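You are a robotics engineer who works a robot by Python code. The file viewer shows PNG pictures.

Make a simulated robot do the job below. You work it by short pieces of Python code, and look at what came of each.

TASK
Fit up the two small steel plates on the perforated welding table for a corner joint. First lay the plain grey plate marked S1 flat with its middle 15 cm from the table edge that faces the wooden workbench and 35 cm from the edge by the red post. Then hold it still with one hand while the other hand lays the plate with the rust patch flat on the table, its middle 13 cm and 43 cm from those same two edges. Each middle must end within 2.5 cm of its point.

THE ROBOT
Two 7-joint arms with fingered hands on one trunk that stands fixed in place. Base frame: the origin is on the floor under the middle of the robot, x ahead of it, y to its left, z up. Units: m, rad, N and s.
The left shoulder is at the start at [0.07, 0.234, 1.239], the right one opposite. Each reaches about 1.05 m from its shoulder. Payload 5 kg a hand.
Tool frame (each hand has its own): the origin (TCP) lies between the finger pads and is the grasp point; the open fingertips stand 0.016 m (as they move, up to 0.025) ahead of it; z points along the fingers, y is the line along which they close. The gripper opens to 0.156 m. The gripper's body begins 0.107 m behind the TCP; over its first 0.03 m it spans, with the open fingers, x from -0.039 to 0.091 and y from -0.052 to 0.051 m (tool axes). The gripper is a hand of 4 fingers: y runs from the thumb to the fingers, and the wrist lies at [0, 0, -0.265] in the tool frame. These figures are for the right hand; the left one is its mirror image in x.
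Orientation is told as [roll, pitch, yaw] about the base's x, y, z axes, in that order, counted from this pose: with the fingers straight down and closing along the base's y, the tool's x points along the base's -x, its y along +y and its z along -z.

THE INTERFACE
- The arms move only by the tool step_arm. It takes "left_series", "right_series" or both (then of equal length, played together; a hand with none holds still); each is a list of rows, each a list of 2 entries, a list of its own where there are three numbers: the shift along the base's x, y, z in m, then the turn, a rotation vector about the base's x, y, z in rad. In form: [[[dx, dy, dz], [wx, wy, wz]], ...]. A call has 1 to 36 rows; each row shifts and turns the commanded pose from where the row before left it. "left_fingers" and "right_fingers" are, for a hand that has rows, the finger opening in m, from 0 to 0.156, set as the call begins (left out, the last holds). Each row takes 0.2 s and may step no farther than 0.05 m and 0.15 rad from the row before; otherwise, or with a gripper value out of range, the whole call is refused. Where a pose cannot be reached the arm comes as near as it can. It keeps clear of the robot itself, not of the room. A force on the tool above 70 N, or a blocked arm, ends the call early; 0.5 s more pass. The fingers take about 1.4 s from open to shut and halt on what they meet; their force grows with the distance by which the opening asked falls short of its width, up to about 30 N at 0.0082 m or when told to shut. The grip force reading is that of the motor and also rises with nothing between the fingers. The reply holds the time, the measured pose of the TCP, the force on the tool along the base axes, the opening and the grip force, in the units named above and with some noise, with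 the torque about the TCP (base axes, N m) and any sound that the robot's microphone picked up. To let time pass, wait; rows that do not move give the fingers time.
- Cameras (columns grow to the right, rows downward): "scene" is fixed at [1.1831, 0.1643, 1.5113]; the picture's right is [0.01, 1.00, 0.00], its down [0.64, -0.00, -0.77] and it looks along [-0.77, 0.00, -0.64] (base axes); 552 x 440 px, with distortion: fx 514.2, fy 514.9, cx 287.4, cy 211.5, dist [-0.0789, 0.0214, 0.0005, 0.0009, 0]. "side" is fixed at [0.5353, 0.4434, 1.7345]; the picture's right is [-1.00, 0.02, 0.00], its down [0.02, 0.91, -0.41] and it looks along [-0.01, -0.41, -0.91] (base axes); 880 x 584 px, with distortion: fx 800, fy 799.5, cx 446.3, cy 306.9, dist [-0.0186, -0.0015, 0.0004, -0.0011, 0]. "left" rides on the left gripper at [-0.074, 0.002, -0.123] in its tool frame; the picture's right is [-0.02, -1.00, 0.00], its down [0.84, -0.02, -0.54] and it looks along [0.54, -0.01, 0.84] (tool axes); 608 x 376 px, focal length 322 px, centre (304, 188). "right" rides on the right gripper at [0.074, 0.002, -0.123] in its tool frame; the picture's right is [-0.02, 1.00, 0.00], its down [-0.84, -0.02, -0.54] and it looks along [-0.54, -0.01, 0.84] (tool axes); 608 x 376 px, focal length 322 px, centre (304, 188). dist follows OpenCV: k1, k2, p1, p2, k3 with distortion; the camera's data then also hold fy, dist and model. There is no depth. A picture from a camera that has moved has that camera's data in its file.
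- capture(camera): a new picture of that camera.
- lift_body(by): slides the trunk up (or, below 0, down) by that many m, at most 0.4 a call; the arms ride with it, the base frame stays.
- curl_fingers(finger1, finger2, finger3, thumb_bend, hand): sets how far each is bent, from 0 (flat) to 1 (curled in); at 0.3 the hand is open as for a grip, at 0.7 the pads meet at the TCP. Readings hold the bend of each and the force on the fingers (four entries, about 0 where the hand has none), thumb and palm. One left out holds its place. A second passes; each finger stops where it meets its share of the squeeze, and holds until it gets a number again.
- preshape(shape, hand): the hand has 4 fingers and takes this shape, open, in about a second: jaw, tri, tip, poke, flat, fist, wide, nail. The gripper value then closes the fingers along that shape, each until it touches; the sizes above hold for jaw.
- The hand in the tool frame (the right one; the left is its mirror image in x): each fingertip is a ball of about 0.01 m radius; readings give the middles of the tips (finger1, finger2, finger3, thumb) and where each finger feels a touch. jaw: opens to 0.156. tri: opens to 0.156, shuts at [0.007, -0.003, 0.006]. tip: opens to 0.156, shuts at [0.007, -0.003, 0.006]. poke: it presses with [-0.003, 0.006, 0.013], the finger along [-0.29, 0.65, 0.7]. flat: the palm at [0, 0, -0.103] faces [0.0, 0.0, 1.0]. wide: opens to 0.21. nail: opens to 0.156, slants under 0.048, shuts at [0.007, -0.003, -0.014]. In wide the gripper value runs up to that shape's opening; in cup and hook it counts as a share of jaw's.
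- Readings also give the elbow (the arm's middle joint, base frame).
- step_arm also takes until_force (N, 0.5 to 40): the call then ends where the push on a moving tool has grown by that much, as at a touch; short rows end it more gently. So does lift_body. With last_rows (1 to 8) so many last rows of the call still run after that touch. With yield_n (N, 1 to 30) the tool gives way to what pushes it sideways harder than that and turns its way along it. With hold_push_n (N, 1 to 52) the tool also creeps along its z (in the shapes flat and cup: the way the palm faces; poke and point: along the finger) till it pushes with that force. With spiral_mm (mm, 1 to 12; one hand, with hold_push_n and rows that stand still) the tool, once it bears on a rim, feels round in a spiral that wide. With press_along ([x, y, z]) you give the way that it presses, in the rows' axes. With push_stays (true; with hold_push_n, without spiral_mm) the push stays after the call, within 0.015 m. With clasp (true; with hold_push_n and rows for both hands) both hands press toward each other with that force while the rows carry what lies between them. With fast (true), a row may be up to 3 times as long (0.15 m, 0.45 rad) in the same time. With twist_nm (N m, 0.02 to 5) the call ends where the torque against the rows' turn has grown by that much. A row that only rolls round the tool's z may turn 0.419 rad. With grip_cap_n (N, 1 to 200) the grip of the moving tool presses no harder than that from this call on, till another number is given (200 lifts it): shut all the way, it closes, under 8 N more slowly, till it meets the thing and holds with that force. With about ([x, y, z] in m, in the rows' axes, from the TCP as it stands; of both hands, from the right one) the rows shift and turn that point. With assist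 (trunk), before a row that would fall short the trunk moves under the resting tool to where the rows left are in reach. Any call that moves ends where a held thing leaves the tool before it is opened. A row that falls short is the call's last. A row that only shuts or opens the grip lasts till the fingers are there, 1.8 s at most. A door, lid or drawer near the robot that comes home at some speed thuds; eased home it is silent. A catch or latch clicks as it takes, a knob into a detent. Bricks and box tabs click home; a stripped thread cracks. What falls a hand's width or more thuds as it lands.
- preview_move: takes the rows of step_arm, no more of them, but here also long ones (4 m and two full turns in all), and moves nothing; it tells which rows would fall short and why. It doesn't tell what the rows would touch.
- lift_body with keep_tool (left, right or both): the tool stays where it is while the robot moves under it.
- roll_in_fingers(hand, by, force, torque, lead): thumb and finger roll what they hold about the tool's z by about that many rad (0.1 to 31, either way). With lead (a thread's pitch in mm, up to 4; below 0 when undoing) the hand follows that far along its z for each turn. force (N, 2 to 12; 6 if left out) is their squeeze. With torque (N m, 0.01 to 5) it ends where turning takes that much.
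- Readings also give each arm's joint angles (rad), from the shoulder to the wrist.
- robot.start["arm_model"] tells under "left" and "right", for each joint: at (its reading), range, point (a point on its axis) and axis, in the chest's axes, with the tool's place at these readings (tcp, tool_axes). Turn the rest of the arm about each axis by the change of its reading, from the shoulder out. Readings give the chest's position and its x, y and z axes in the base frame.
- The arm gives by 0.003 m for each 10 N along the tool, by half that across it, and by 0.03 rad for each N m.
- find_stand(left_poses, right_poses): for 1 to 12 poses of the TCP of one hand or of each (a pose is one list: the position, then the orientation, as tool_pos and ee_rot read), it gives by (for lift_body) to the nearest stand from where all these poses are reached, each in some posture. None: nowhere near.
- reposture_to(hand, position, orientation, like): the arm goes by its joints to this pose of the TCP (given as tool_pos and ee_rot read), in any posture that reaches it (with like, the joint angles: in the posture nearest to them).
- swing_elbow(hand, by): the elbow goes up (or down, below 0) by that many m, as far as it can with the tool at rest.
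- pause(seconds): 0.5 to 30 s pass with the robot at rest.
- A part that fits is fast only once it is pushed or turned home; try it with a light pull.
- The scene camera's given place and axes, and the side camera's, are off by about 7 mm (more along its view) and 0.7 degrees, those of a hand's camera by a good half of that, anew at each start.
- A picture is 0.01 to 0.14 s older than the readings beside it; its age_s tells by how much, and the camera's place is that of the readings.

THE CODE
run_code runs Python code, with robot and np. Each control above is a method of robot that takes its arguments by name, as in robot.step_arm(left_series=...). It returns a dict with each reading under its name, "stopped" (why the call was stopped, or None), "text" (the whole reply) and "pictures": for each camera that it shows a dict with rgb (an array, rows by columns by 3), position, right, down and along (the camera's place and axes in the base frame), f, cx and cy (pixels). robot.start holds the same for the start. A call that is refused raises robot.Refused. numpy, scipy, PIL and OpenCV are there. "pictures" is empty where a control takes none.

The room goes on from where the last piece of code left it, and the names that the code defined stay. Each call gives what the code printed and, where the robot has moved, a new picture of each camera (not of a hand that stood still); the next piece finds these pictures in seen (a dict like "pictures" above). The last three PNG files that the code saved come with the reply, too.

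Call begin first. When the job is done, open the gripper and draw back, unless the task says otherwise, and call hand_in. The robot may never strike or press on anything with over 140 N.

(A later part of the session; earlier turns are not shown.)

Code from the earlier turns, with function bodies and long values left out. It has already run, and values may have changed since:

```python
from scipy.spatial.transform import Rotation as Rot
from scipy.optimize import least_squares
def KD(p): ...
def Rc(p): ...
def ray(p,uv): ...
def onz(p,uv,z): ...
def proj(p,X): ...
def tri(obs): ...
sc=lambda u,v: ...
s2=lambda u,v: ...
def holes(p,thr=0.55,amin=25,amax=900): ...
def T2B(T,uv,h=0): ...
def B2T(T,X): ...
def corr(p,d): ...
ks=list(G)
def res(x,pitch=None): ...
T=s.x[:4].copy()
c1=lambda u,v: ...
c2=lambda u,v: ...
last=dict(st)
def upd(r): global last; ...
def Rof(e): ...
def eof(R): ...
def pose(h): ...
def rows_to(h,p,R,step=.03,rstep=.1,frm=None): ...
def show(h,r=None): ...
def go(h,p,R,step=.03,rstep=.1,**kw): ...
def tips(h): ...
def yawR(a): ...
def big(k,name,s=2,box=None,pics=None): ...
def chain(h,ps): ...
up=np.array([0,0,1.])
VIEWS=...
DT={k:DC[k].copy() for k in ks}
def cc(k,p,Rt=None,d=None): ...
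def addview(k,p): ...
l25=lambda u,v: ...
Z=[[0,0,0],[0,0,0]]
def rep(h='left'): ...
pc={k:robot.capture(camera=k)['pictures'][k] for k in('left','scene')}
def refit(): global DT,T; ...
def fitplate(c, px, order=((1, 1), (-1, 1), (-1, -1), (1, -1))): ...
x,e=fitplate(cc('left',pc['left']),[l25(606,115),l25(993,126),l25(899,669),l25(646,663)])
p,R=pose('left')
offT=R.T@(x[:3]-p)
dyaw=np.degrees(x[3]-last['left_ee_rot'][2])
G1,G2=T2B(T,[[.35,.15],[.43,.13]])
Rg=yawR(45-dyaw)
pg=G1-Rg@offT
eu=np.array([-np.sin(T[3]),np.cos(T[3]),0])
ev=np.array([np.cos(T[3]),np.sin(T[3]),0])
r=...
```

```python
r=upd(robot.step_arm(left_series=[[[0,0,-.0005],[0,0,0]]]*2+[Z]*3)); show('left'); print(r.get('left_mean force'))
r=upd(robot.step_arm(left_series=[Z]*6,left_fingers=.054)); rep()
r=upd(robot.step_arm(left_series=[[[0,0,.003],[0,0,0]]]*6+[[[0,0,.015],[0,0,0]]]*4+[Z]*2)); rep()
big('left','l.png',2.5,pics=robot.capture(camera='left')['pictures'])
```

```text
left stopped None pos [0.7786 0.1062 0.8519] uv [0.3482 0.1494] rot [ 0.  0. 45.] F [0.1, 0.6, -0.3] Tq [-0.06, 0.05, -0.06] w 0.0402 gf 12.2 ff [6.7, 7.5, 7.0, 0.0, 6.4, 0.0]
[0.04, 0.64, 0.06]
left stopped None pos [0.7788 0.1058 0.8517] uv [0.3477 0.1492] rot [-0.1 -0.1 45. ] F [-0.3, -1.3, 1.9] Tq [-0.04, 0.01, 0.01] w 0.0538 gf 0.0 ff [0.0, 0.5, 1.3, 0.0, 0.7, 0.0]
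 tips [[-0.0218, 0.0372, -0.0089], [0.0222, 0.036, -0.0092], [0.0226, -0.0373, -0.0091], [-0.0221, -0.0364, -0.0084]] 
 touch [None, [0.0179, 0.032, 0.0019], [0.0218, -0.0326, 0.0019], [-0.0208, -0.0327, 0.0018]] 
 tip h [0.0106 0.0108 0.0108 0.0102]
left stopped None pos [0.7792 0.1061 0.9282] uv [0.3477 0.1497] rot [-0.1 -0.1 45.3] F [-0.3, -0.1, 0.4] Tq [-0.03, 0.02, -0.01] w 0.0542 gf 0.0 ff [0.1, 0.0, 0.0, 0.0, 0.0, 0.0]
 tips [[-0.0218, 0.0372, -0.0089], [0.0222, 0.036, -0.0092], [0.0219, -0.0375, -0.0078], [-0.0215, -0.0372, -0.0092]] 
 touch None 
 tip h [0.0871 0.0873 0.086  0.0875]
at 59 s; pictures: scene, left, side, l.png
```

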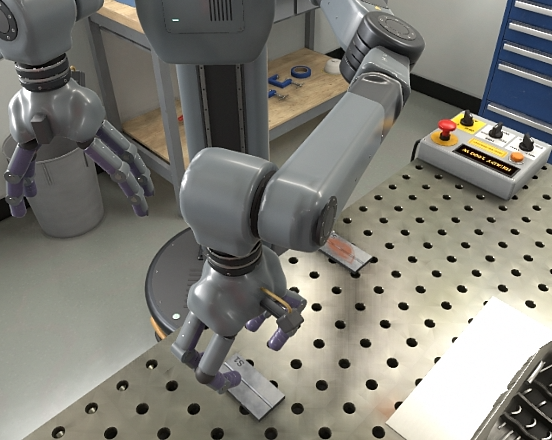

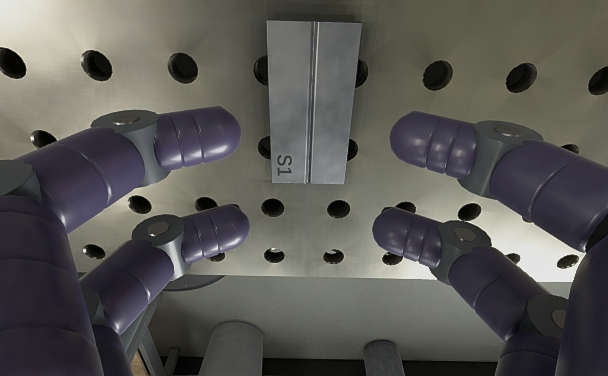

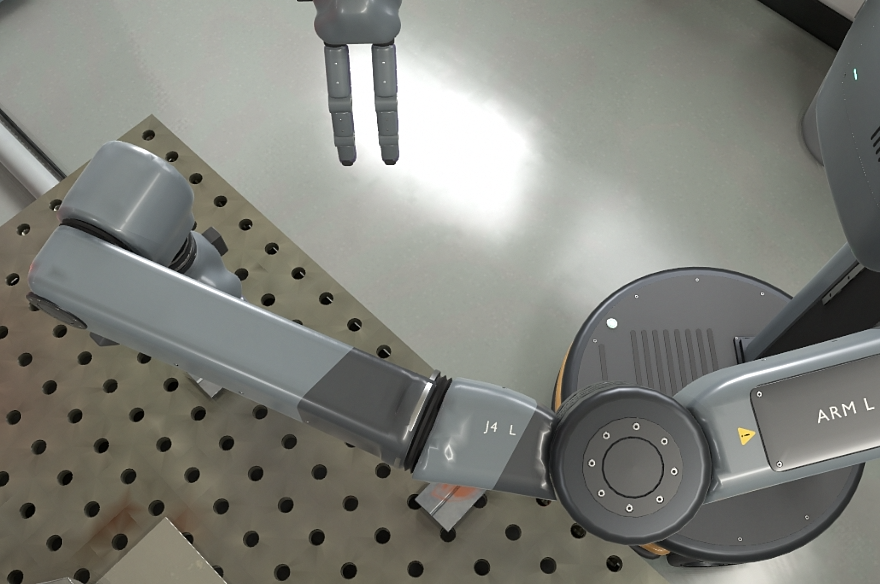

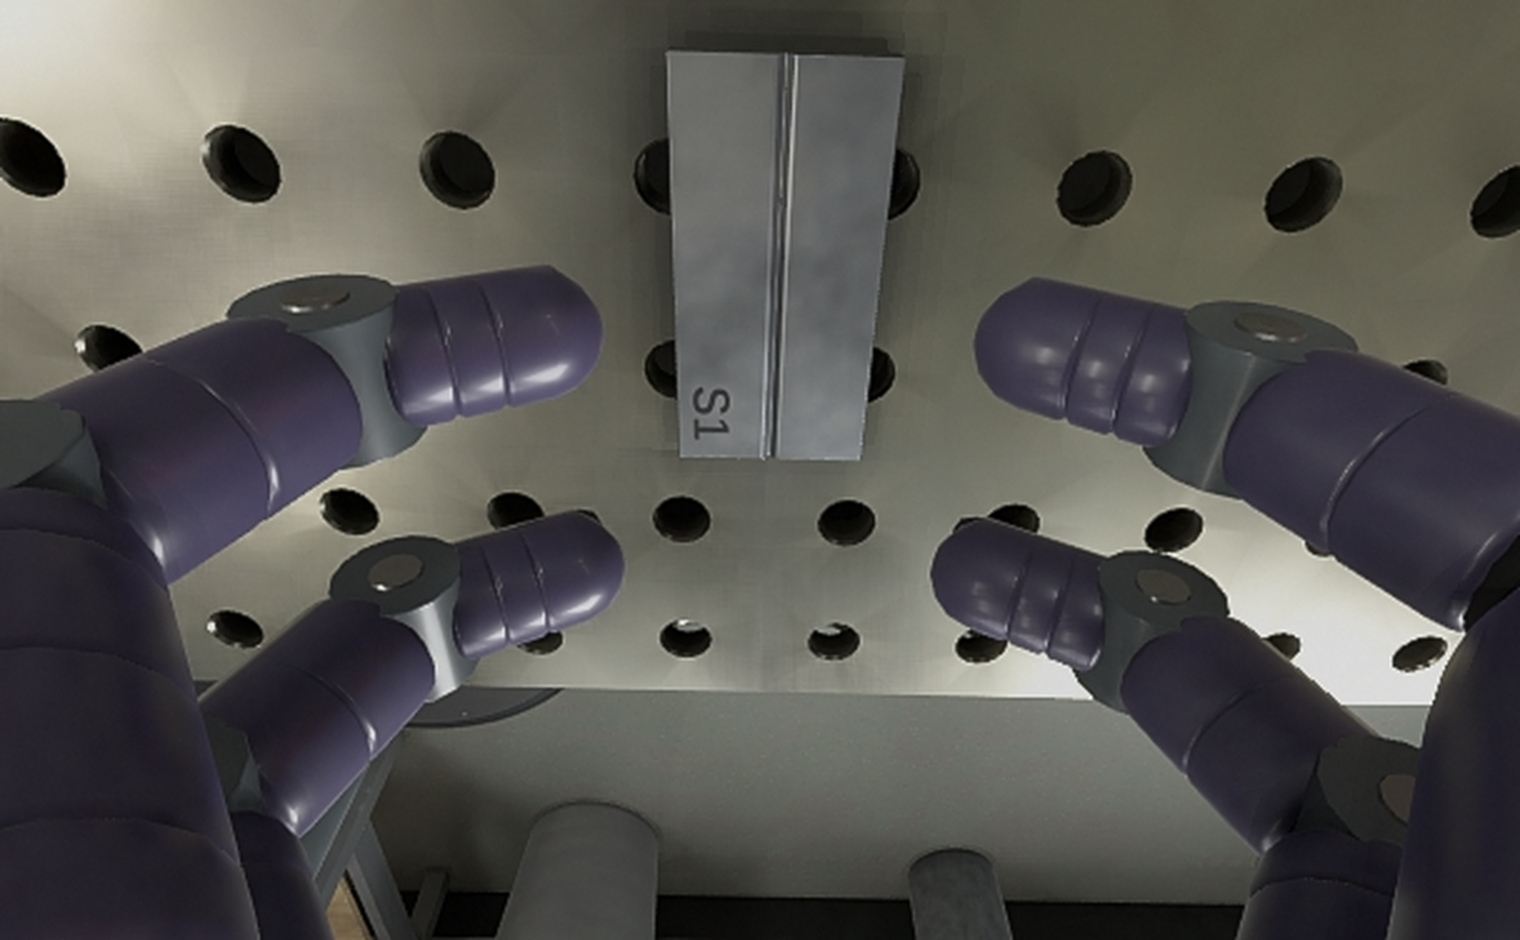

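```python
x,e=fitplate(cc('left',seen['left']),[l25(667,51),l25(904,57),l25(860,460),l25(680,457)]); print('S1',x,np.degrees(x[3]),e,B2T(T,x[:3]))
addview('left',seen['left'])
S2=T2B(T,[.649,.0739])[0]
r=go('left',S2+.085*up,yawR(45),step=.025)
r=upd(robot.step_arm(right_series=[Z]*9,right_fingers=.0,grip_cap_n=10)); rep('right'); print(r['right_bend'])
pc={k:robot.capture(camera=k)['pictures'][k] for k in('left','scene','side')}
big('left','l.png',2.5,pics=pc); big('scene','s.png',4,(0,0,200,260),pics=pc)
```

```text
S1 [0.7805 0.1085 0.8576 0.7877] 45.13242295946085 0.3894760704727105 [[0.3484 0.1523]]
holes 16 16 mean off [-0.0007  0.0007]
left stopped None pos [0.5126 0.2666 0.9355] uv [0.6497 0.0747] rot [-0.1 -0.4 44.7] F [-0.7, -0.1, 0.6] Tq [0.04, 0.0, -0.01] w 0.0542 gf 0.0 ff [0.1, 0.0, 0.1, 0.0, 0.0, 0.0]
right stopped None pos [ 0.6045 -0.1254  1.052 ] uv [ 0.3075 -0.1375] rot [-0.1  0.   0. ] F [-0.1, -0.2, -0.5] Tq [0.02, -0.02, -0.02] w 0.0 gf 10.1 ff [0.0, 0.0, 0.0, 0.1, 0.1, 0.0]
 tips [[0.0221, 0.0058, 0.0065], [-0.0223, 0.0075, 0.0057], [-0.0218, -0.0075, 0.0062], [0.0224, -0.0081, 0.0061]] 
 touch None 
 tip h [0.1955 0.1963 0.1958 0.1959]
[0.71, 0.71, 0.71, 0.7]
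at 69 s; pictures: scene, right, left, side, l.png, s.png
```

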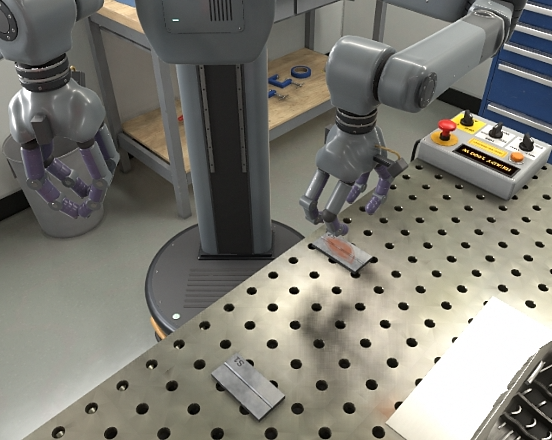

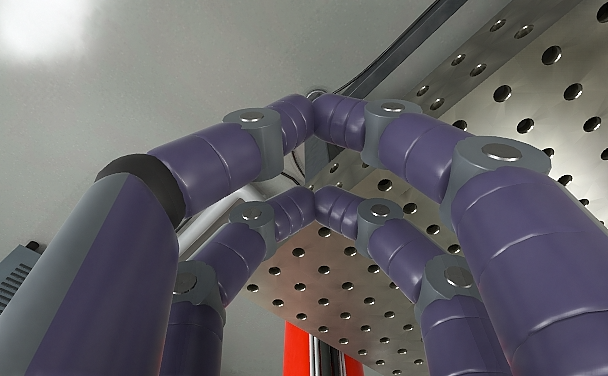

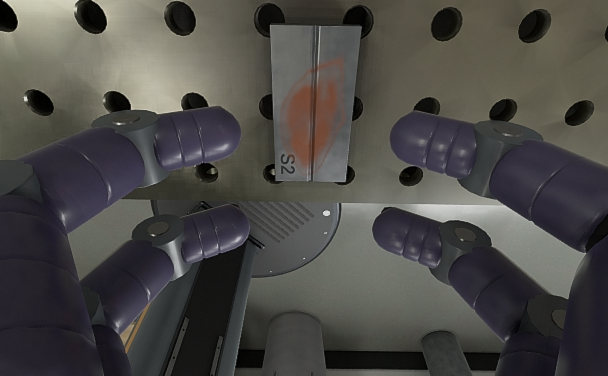

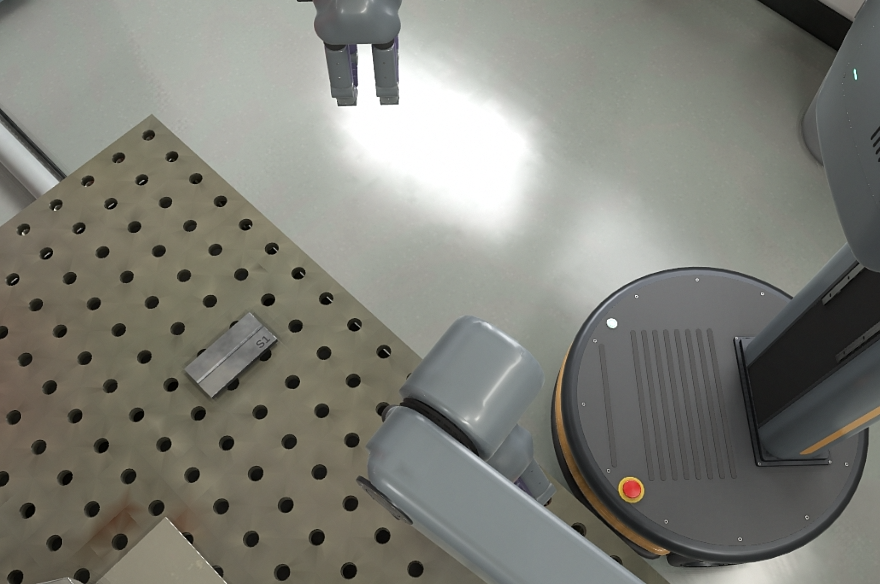

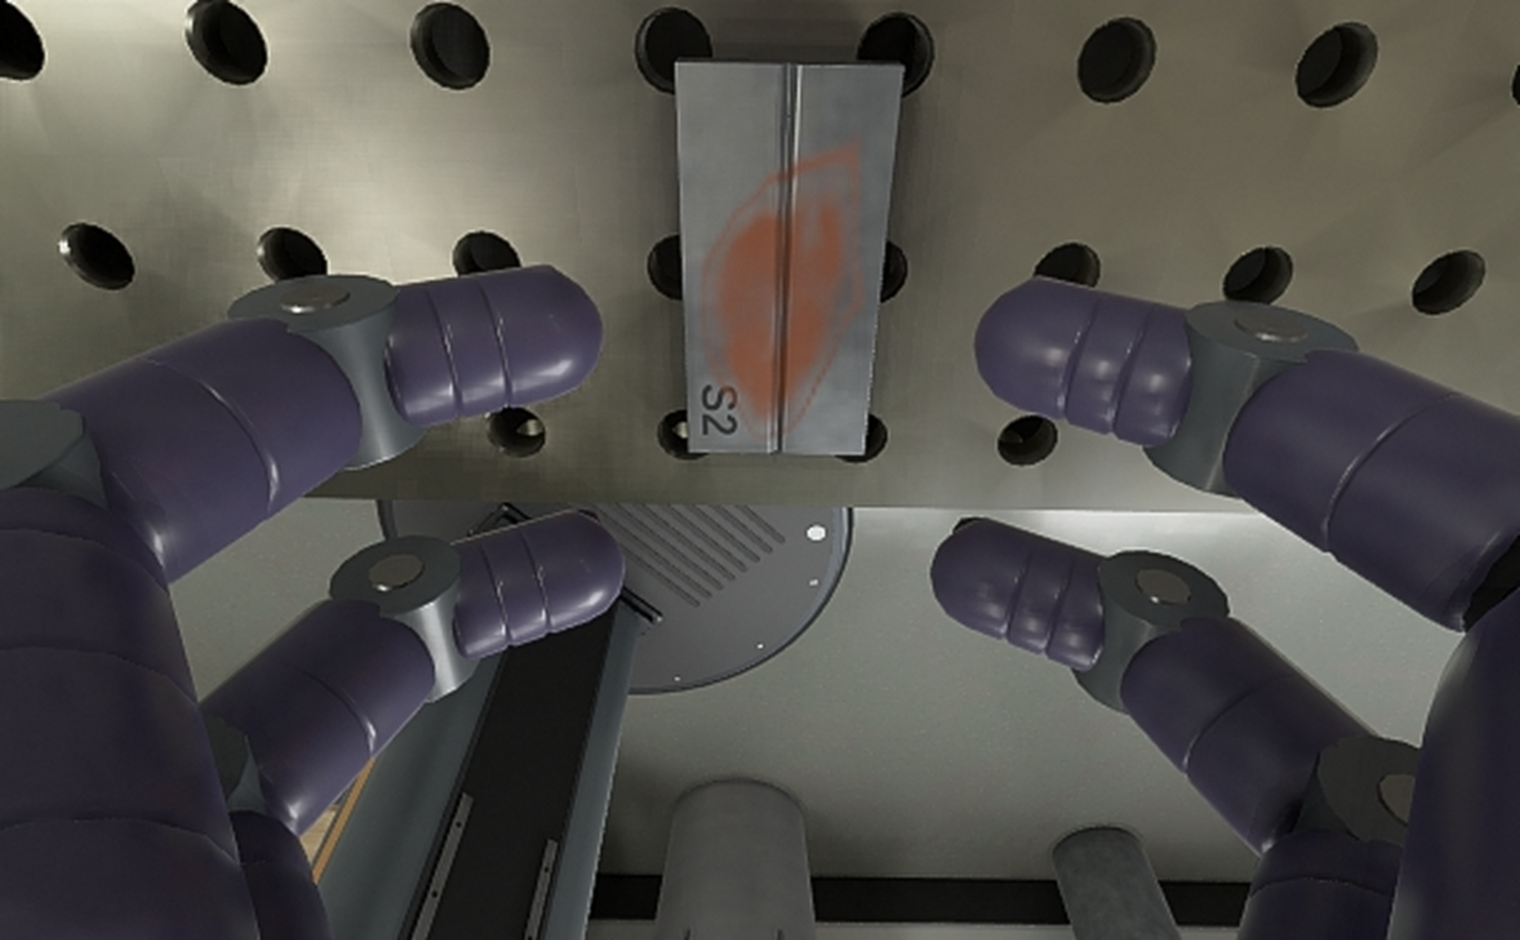

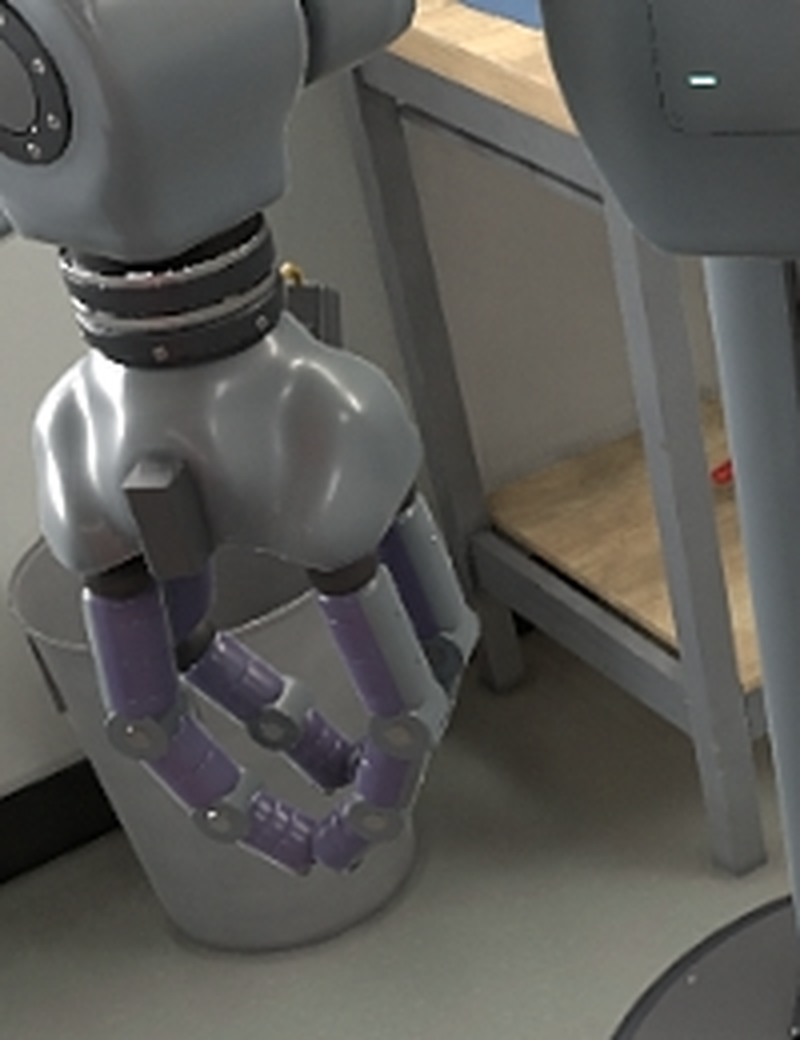

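```python
addview('left',seen['left']); refit()
def handmodel(kind,h):
    ch={'shut':[(.008,.006,.011),(.031,-.012,.013),(.052,-.045,.014),(.045,-.10,.014)],'nail':[(.037,-.008,.011),(.062,-.022,.013),(.074,-.058,.014),(.045,-.10,.014)]}[kind]
    S=[]
    for sx in(-.022,.022):
        for sy in(-1,1):
            for a_,b_ in zip(ch,ch[1:]):
                for t in np.linspace(0,1,5):
                    y,z,rr=np.array(a_)*(1-t)+np.array(b_)*t; S.append([sx,sy*y,z,rr])
            for z in(-.12,-.145): S.append([sx,sy*.034,z,.024]); S.append([sx,0,z,.024])
    for z in(-.17,-.2): S.append([0,0,z,.042])
    S.append([0,0,-.25,.07]); m=1 if h=='right' else -1
    S.append([m*.074,0,-.128,.023]); S.append([m*.05,0,-.14,.02])
    return np.array(S)
def world(S,p,R): return np.c_[p+S[:,:3]@R.T,S[:,3]]
def clr(A,B): return (np.linalg.norm(A[:,None,:3]-B[None,:,:3],axis=2)-A[:,None,3]-B[None,:,3]).min()
MR=handmodel('shut','right'); ML=handmodel('nail','left')
def holdpose(az,tilt,uv,camdown=True):
    a=np.radians(az); d=np.array([np.cos(a),np.sin(a),0]); ax=np.cross(up,d)
    R=Rot.from_rotvec(ax*np.radians(tilt)).as_matrix()@yawR(az+180 if camdown else az)
    c=np.array([.022 if camdown else -.022,0,.006])
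    return T2B(T,uv,.008+.0105)[0]-R@c,R
LW=np.vstack([world(ML,T2B(T,[.432,.13],h)[0],yawR(135)) for h in(0,.02,.05)])
for az in(-80,-90,-100):
  for tilt in(35,45):
    for uv in([.342,.15],[.342,.17]):
        p,R=holdpose(az,tilt,uv); W=world(MR,p,R); w=p+R@[0,0,-.265]
        print(az,tilt,uv,'clear %.3f'%clr(W,LW),'camlow %.3f'%(W[-2,2]-W[-2,3]-.85),'reach %.3f'%np.linalg.norm(w-[.07,-.234,1.239]))
p,R=holdpose(-90,42,[.342,.16])
print(robot.preview_move(right_series=chain('right',[(p+[-.03,-.06,.1],R),(p+.04*up,R),(p-.005*up,R)]))['text'])
```

```text
holes 9 10 mean off [-0.      0.0003]
T [ 0.9199 -0.2454  0.8503  0.7859] 45.03032006167203 rms 1.3257107593324486 left [ 0.0037  0.0047  0.0064 -0.0019  0.0041 -0.002 ]
-80 35 [0.342, 0.15] clear 0.010 camlow 0.076 reach 0.777
-80 35 [0.342, 0.17] clear 0.006 camlow 0.076 reach 0.794
-80 45 [0.342, 0.15] clear 0.017 camlow 0.054 reach 0.779
-80 45 [0.342, 0.17] clear 0.013 camlow 0.054 reach 0.796
-90 35 [0.342, 0.15] clear 0.006 camlow 0.076 reach 0.753
-90 35 [0.342, 0.17] clear 0.003 camlow 0.076 reach 0.771
-90 45 [0.342, 0.15] clear 0.012 camlow 0.054 reach 0.750
-90 45 [0.342, 0.17] clear 0.010 camlow 0.054 reach 0.766
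-100 35 [0.342, 0.15] clear -0.001 camlow 0.076 reach 0.731
-100 35 [0.342, 0.17] clear -0.002 camlow 0.076 reach 0.749
-100 45 [0.342, 0.15] clear 0.007 camlow 0.054 reach 0.721
-100 45 [0.342, 0.17] clear 0.005 camlow 0.054 reach 0.738
every row is in reach
right fingertips at the last pose, as now bent (base frame): [[0.784, 0.11, 0.866], [0.783, 0.143, 0.895], [0.797, 0.143, 0.895], [0.798, 0.11, 0.866]]
at 69 s; pictures: scene, side
```

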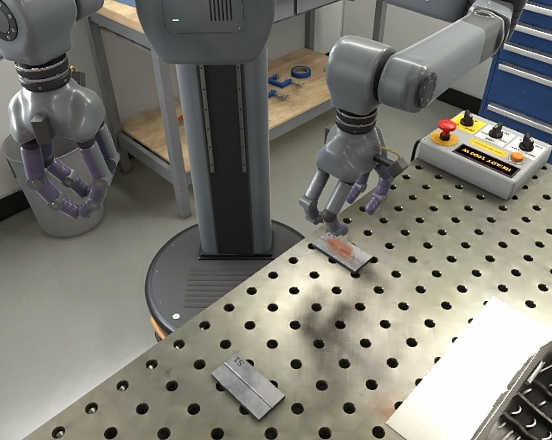

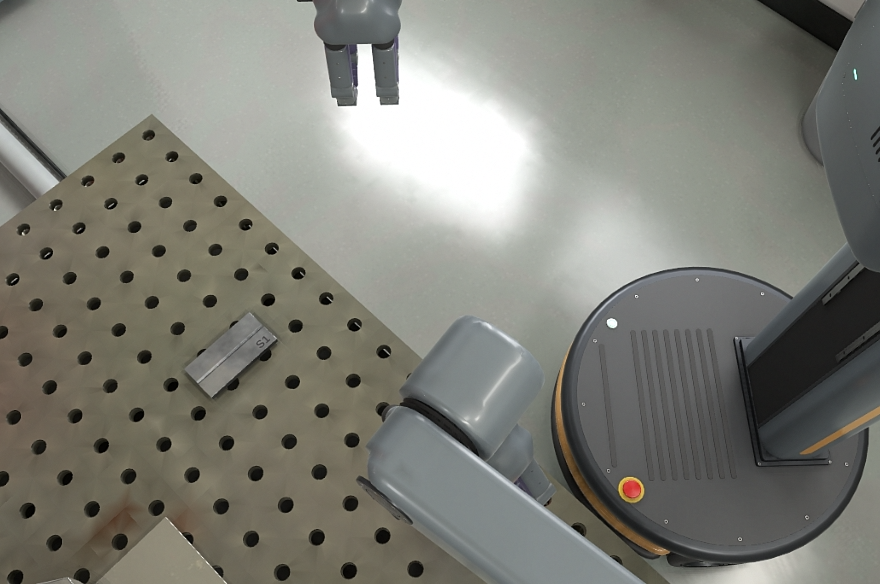

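```python
LW=np.vstack([world(ML,T2B(T,[.437,.13],h)[0],yawR(135)) for h in(0,.02,.05)])
for cd in(False,):
 for az in(-80,-88):
  for tilt in(50,58):
    for uv in([.340,.135],[.340,.15]):
        p,R=holdpose(az,tilt,uv,cd); W=world(MR,p,R); w=p+R@[0,0,-.265]
        print(cd,az,tilt,uv,'clear %.3f'%clr(W,LW),'reach %.3f'%np.linalg.norm(w-[.07,-.234,1.239]))
for cd in(False,True):
  p,R=holdpose(-85,55,[.340,.145],cd); pl=T2B(T,[.437,.13],0)[0]
  print(robot.preview_move(right_series=chain('right',[(p+[-.05,-.1,.12],R),(p+.04*up,R),(p-.005*up,R),(p-.005*up,R),(p-.005*up,R)]),
     left_series=chain('left',[(S2+.05*up,yawR(45)),(S2+.03*up,yawR(45)),(T2B(T,[.53,.13],.02)[0],yawR(135)),(pl+.02*up,yawR(135)),(pl,yawR(135))]))['text'])
```

```text
False -80 50 [0.34, 0.135] clear 0.027 reach 0.771
False -80 50 [0.34, 0.15] clear 0.026 reach 0.783
False -80 58 [0.34, 0.135] clear 0.031 reach 0.779
False -80 58 [0.34, 0.15] clear 0.030 reach 0.791
False -88 50 [0.34, 0.135] clear 0.021 reach 0.745
False -88 50 [0.34, 0.15] clear 0.022 reach 0.757
False -88 58 [0.34, 0.135] clear 0.027 reach 0.750
False -88 58 [0.34, 0.15] clear 0.028 reach 0.761
every row is in reach
left fingertips at the last pose, as now bent (base frame): [[0.661, 0.146, 0.86], [0.692, 0.115, 0.86], [0.743, 0.167, 0.858], [0.712, 0.198, 0.859]]
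right fingertips at the last pose, as now bent (base frame): [[0.785, 0.124, 0.902], [0.788, 0.099, 0.866], [0.774, 0.098, 0.866], [0.771, 0.123, 0.902]]
every row is in reach
left fingertips at the last pose, as now bent (base frame): [[0.661, 0.146, 0.86], [0.692, 0.115, 0.86], [0.743, 0.167, 0.858], [0.712, 0.198, 0.859]]
right fingertips at the last pose, as now bent (base frame): [[0.775, 0.098, 0.866], [0.772, 0.123, 0.902], [0.786, 0.124, 0.902], [0.789, 0.099, 0.866]]
at 69 s; pictures: scene, side
```

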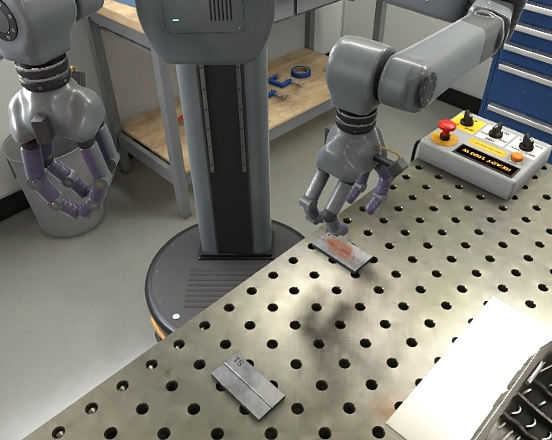

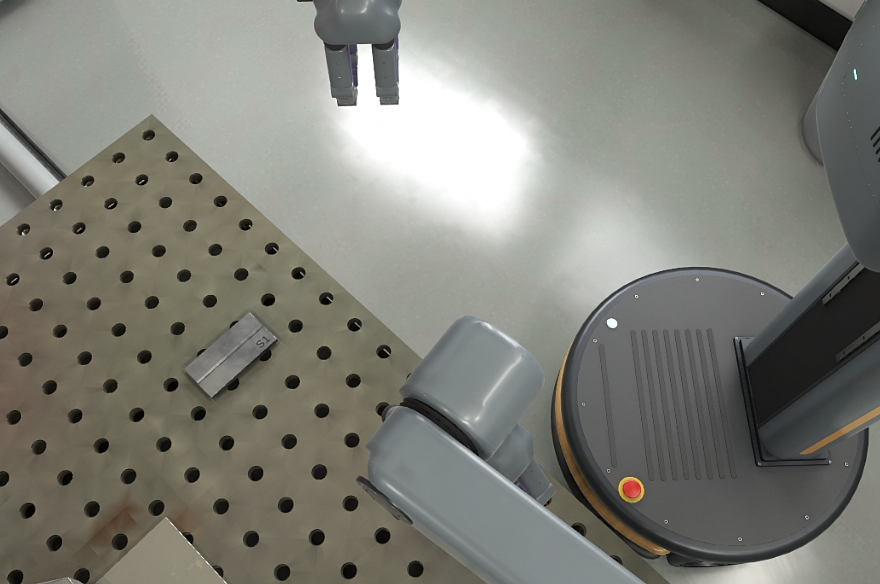

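```python
pH,RH=holdpose(-88,53,[.341,.143],False)
r=go('right',pH+[-.04,-.08,.13],RH,step=.02,rstep=.08)
r=go('right',pH+.04*up,RH,step=.012); rep('right'); print(r['right_joint angles'],r['right_elbow'],r['chest position'],B2T(T,tips('right'))); show('left')
big('side','d.png',3,(100,100,560,560),pics=robot.capture(camera='side')['pictures'])
```

```text
right stopped None pos [0.7369 0.0255 1.0199] uv [0.3209 0.0623] rot [ -0.4  52.8 -88.3] F [-0.1, 0.1, 0.5] Tq [-0.05, 0.0, 0.02] w 0.0 gf 10.2 ff [0.1, 0.1, 0.0, 0.0, 0.0, 0.1]
right stopped None pos [0.7806 0.1049 0.9302] uv [0.3461 0.1494] rot [  0.5  53.3 -87.4] F [0.4, -0.3, -0.1] Tq [-0.01, 0.02, -0.02] w 0.0 gf 9.9 ff [0.1, 0.0, 0.0, 0.0, 0.0, 0.1]
right stopped None pos [0.7806 0.1049 0.9302] uv [0.3461 0.1494] rot [  0.5  53.3 -87.4] F [0.4, -0.3, -0.1] Tq [-0.01, 0.02, -0.02] w 0.0 gf 9.9 ff [0.1, 0.0, 0.0, 0.0, 0.0, 0.1]
 tips [[0.0221, 0.0058, 0.0065], [-0.0223, 0.0075, 0.0057], [-0.0218, -0.0075, 0.0062], [0.0224, -0.0081, 0.0061]] 
 touch None 
 tip h [0.0941 0.059  0.059  0.0945]
[1.133, 0.232, -1.002, 0.991, 1.775, -1.201, 0.447] [0.392, -0.2869, 1.1076] [0.0006, -0.0003, 1.2404] [[0.3557 0.1661]
 [0.3345 0.149 ]
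 [0.3452 0.1385]
 [0.365  0.1558]]
left stopped None pos [0.5129 0.2665 0.9357] uv [0.6497 0.0745] rot [ 0.  -0.3 44.7] F [0.6, 0.5, 0.2] Tq [-0.01, 0.0, -0.02] w 0.0542 gf 0.1 ff [0.0, 0.0, 0.1, 0.0, 0.1, 0.0]
at 76 s; pictures: scene, right, side, d.png
```

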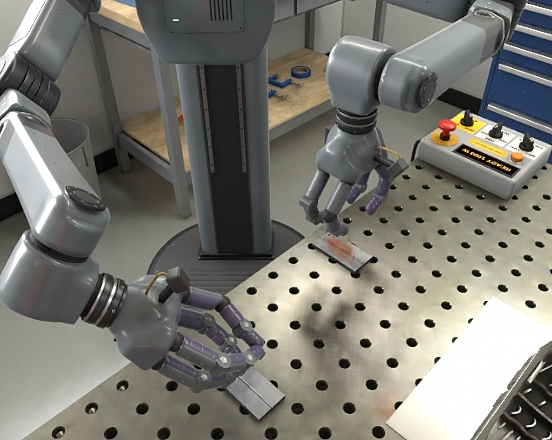

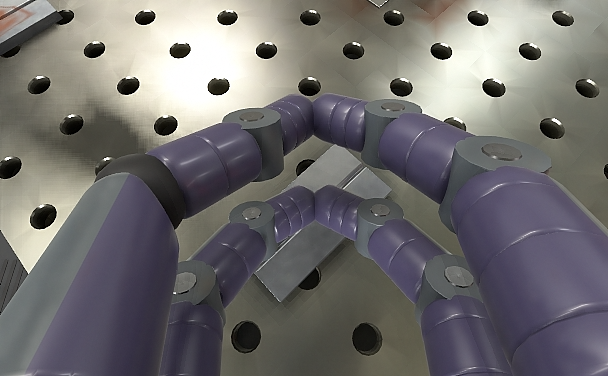

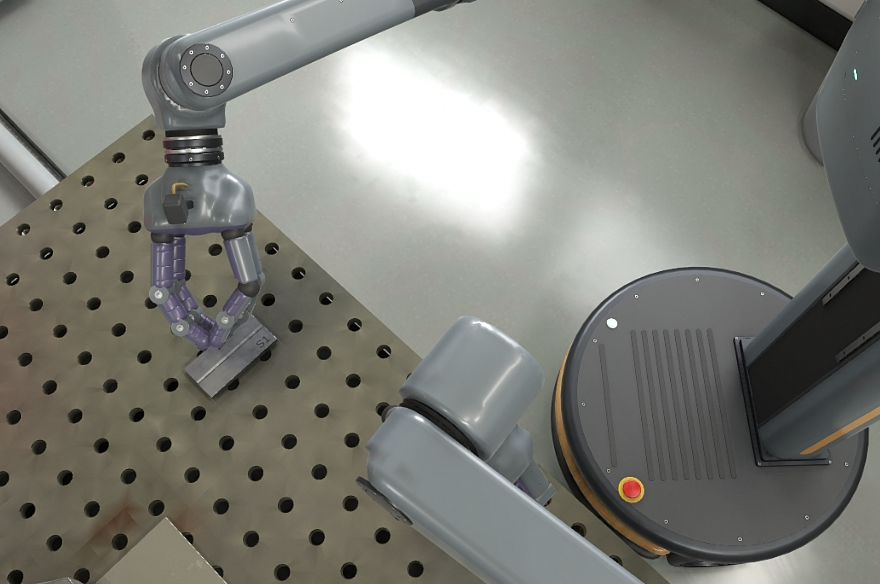

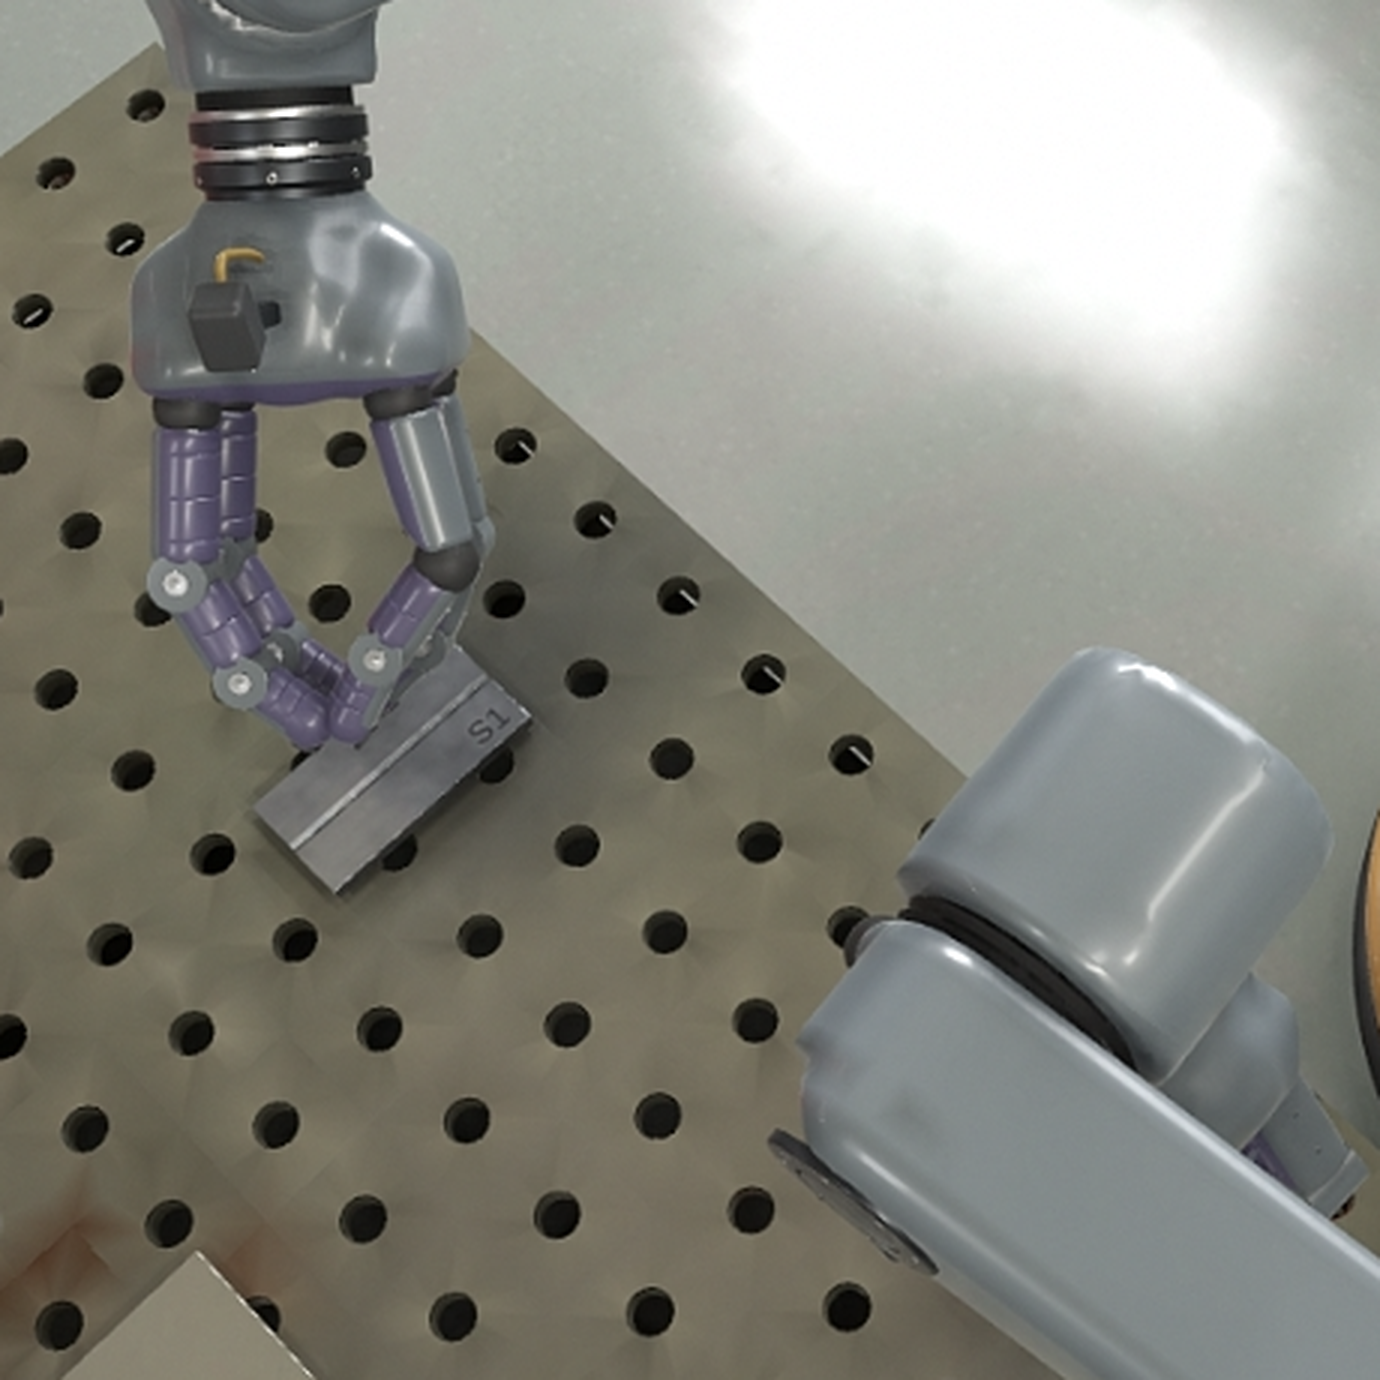

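```python
r=upd(robot.step_arm(right_series=[[(.0005*eu+[0,0,-.006]).tolist(),[0,0,0]]]*5+[Z]*2)); rep('right')
r=upd(robot.step_arm(right_series=[[[0,0,-.0012],[0,0,0]]]*16,until_force=3)); rep('right')
if r['stopped']:
    r=upd(robot.step_arm(right_series=[Z]*8,hold_push_n=8,press_along=[0,0,-1],push_stays=True)); rep('right'); print(r.get('right_mean force'),B2T(T,tips('right')))
pc={k:robot.capture(camera=k)['pictures'][k] for k in('scene','side')}
big('side','d.png',4,(120,230,380,440),pics=pc); big('scene','s.png',4,(80,250,340,440),pics=pc)
```

```text
right stopped None pos [0.7797 0.1071 0.9007] uv [0.3483 0.1503] rot [  0.6  53.3 -87.4] F [-0.3, -0.3, 0.8] Tq [-0.02, -0.02, 0.02] w 0.0 gf 10.2 ff [0.0, 0.1, 0.0, 0.0, 0.0, 0.1]
 tips [[0.0221, 0.0058, 0.0065], [-0.0223, 0.0075, 0.0057], [-0.0218, -0.0075, 0.0062], [0.0224, -0.0081, 0.0061]] 
 touch None 
 tip h [0.0646 0.0295 0.0295 0.065 ]
right stopped stopped in row 11 (right hand): the force on the tool changed by as much as was asked; the commanded pose now lies on the row's line, as far along as the tool got pos [0.7779 0.1084 0.8911] uv [0.3504 0.1499] rot [  0.6  53.3 -87.4] F [1.2, 0.6, 1.0] Tq [0.03, -0.02, -0.01] w 0.0 gf 9.7 ff [0.1, 0.0, 0.0, 0.1, 0.0, 0.0]
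 tips [[0.0221, 0.0058, 0.0065], [-0.0223, 0.0075, 0.0057], [-0.0218, -0.0075, 0.0062], [0.0224, -0.0081, 0.0061]] 
 touch None 
 tip h [0.055  0.0199 0.0199 0.0554]
right stopped None pos [0.778  0.1084 0.891 ] uv [0.3504 0.15  ] rot [  0.6  53.3 -87.4] F [-0.7, -0.1, 7.5] Tq [-0.02, 0.06, -0.04] w 0.0 gf 10.2 ff [0.0, 0.0, 0.0, 0.0, 0.0, 0.0]
 tips [[0.0221, 0.0058, 0.0065], [-0.0223, 0.0075, 0.0057], [-0.0218, -0.0075, 0.0062], [0.0224, -0.0081, 0.0061]] 
 touch None 
 tip h [0.0549 0.0198 0.0198 0.0553]
[-0.81, -0.18, 6.84] [[0.36   0.1667]
 [0.3388 0.1497]
 [0.3495 0.1392]
 [0.3693 0.1565]]
at 82 s; pictures: scene, right, side, d.png, s.png
```

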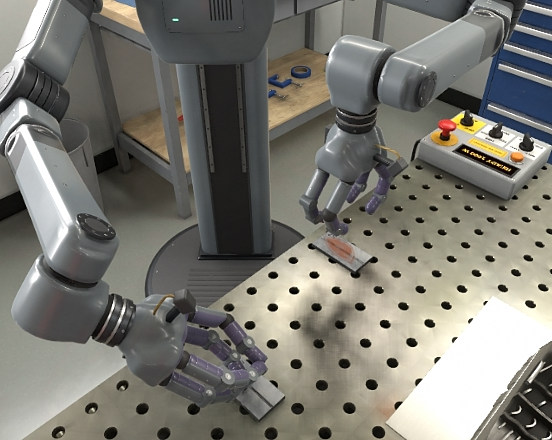

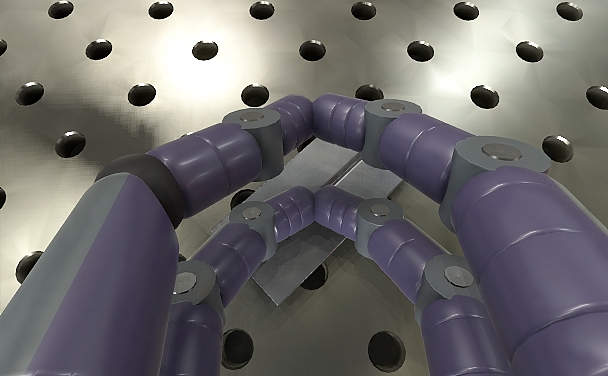

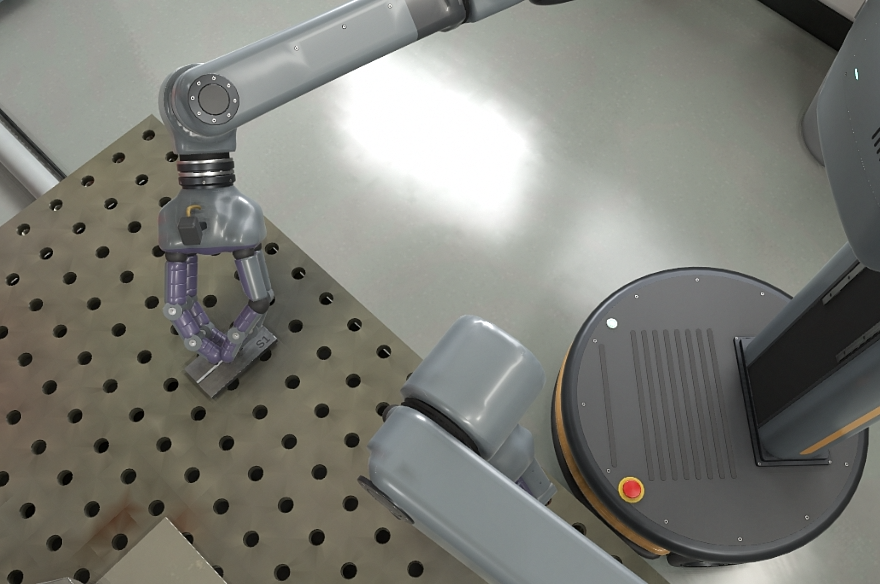

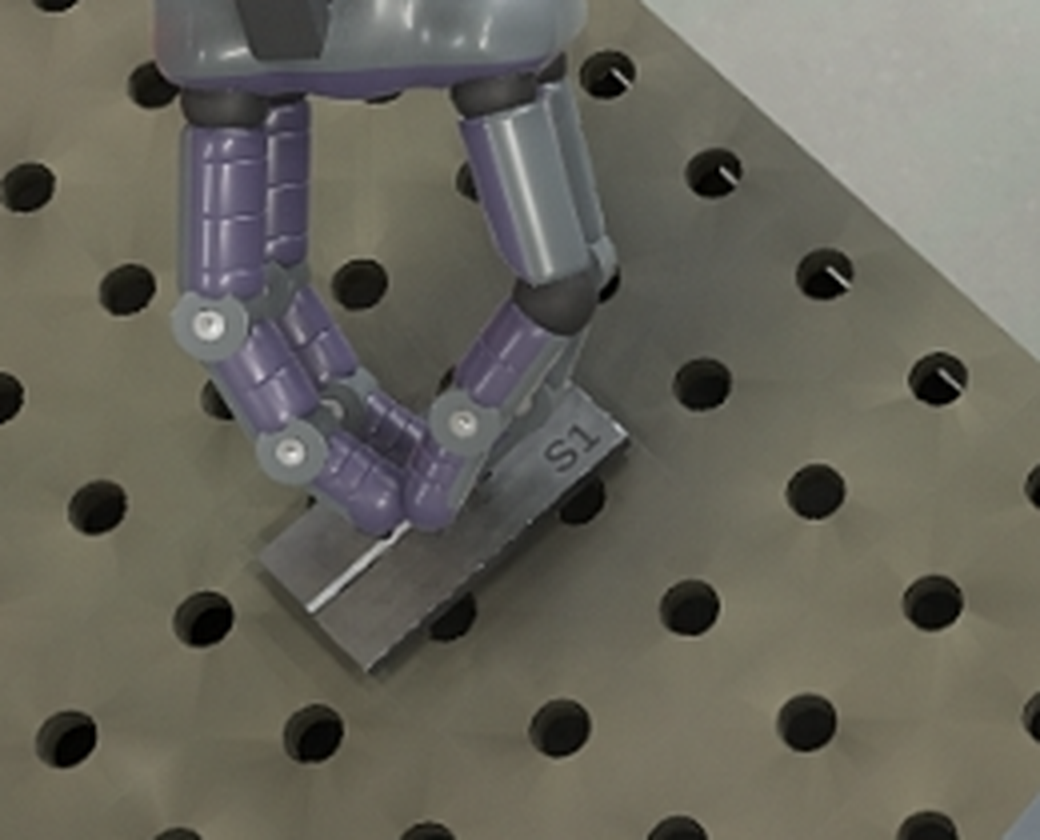

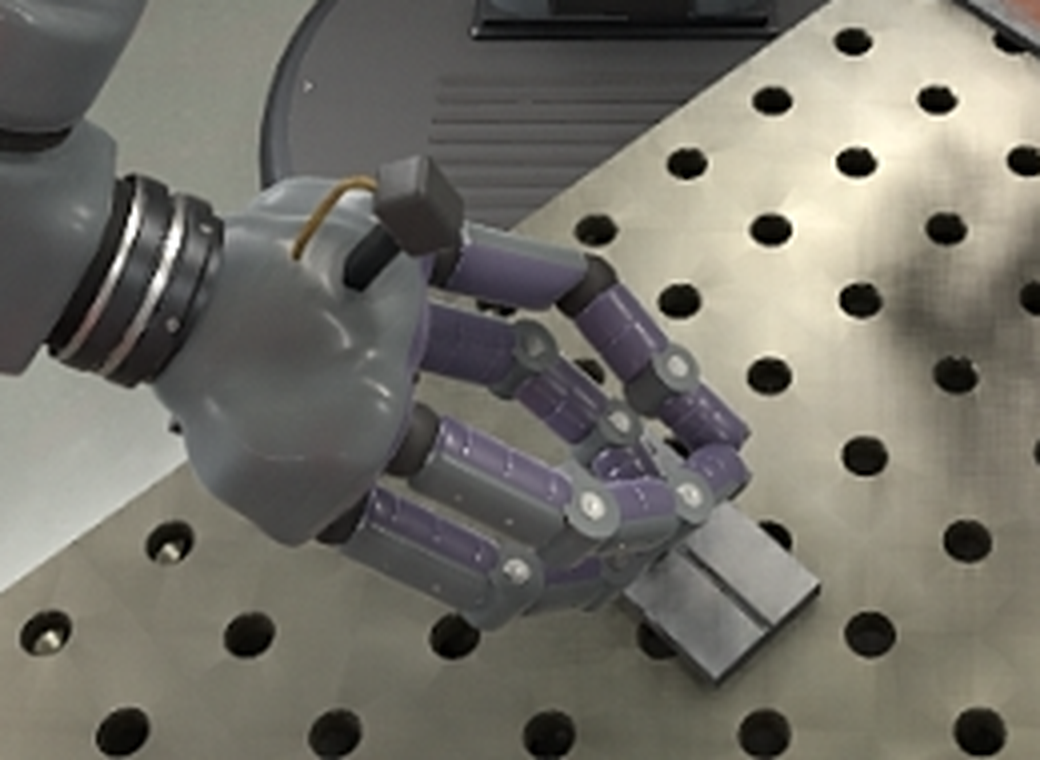

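```python
print(r['text'])
F=[];Q=[]
for i in range(6):
    r=upd(robot.pause(seconds=.5)); F.append(r['right_mean force']); Q.append(r['right_wrist_torque']); print(r['right_finger forces'],r.get('right_touch'))
F=np.mean(F,0);Q=np.mean(Q,0); p,R=pose('right'); rz=.858-p[2]
cpt=p+[(rz*F[0]-Q[1])/F[2],(Q[0]+rz*F[1])/F[2],rz]; print(F,Q,cpt,B2T(T,cpt),R.T@(cpt-p))
```

```text
t: 82.3
left_tool_pos: [0.5118, 0.2646, 0.937]
left_ee_rot: [0.0, -0.005, 0.78]
left_wrist_force: [1.4, 0.4, -0.1]
left_mean force: [0.01, 0.12, -0.2]
left_wrist_torque: [0.04, -0.01, 0.01]
left_gripper_width: 0.0542
left_grip_force: 0.0
left_shape: nail
left_bend: [0.59, 0.59, 0.59, 0.4]
left_finger forces: [0.0, 0.0, 0.0, 0.1, 0.0, 0.1]
left_fingertips: [[-0.0211, 0.0364, -0.0088], [0.0222, 0.036, -0.0092], [0.0219, -0.0375, -0.0078], [-0.0215, -0.0372, -0.0092]]
left_joint angles: [1.065, 1.234, -1.096, 1.948, -1.726, 1.623, -0.12]
left_elbow: [0.2027, 0.5554, 1.1864]
right_tool_pos: [0.778, 0.1084, 0.891]
right_ee_rot: [0.011, 0.931, -1.525]
right_wrist_force: [-0.7, -0.1, 7.5]
right_mean force: [-0.81, -0.18, 6.84]
right_still pressing with: 8
right_wrist_torque: [-0.02, 0.06, -0.04]
right_gripper_width: 0.0
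right_grip_force: 10.2
right_shape: jaw
right_bend: [0.71, 0.71, 0.71, 0.7]
right_finger forces: [0.0, 0.0, 0.0, 0.0, 0.0, 0.0]
right_fingertips: [[0.0221, 0.0058, 0.0065], [-0.0223, 0.0075, 0.0057], [-0.0218, -0.0075, 0.0062], [0.0224, -0.0081, 0.0061]]
right_joint angles: [1.093, 0.197, -0.997, 0.927, 1.758, -1.18, 0.38]
right_elbow: [0.3893, -0.2723, 1.0964]
right joints allow a turn about the tool's z of: [2.618, -3.316]
trunk travel left (down, up): [-0.626, 0.314]
chest position: [-0.0003, -0.0005, 1.24]
chest axes: [[1.0, 0.0, 0.0007], [0.0, 1.0, 0.0], [-0.0007, 0.0, 1.0]]
[0.1, 0.0, 0.0, 0.1, 0.0, 0.1] None
[0.1, 0.1, 0.0, 0.1, 0.0, 0.0] None
[0.1, 0.1, 0.0, 0.0, 0.0, 0.0] None
[0.0, 0.0, 0.0, 0.0, 0.0, 0.0] None
[0.1, 0.0, 0.0, 0.1, 0.1, 0.0] None
[0.0, 0.1, 0.0, 0.0, 0.1, 0.0] None
[-0.8267 -0.56    7.4567] [-0.0333  0.0383  0.    ] [0.7765 0.1064 0.858 ] [[0.35   0.1476]] [-0.0276 -0.0018  0.0181]
at 85 s; pictures: scene, side
```

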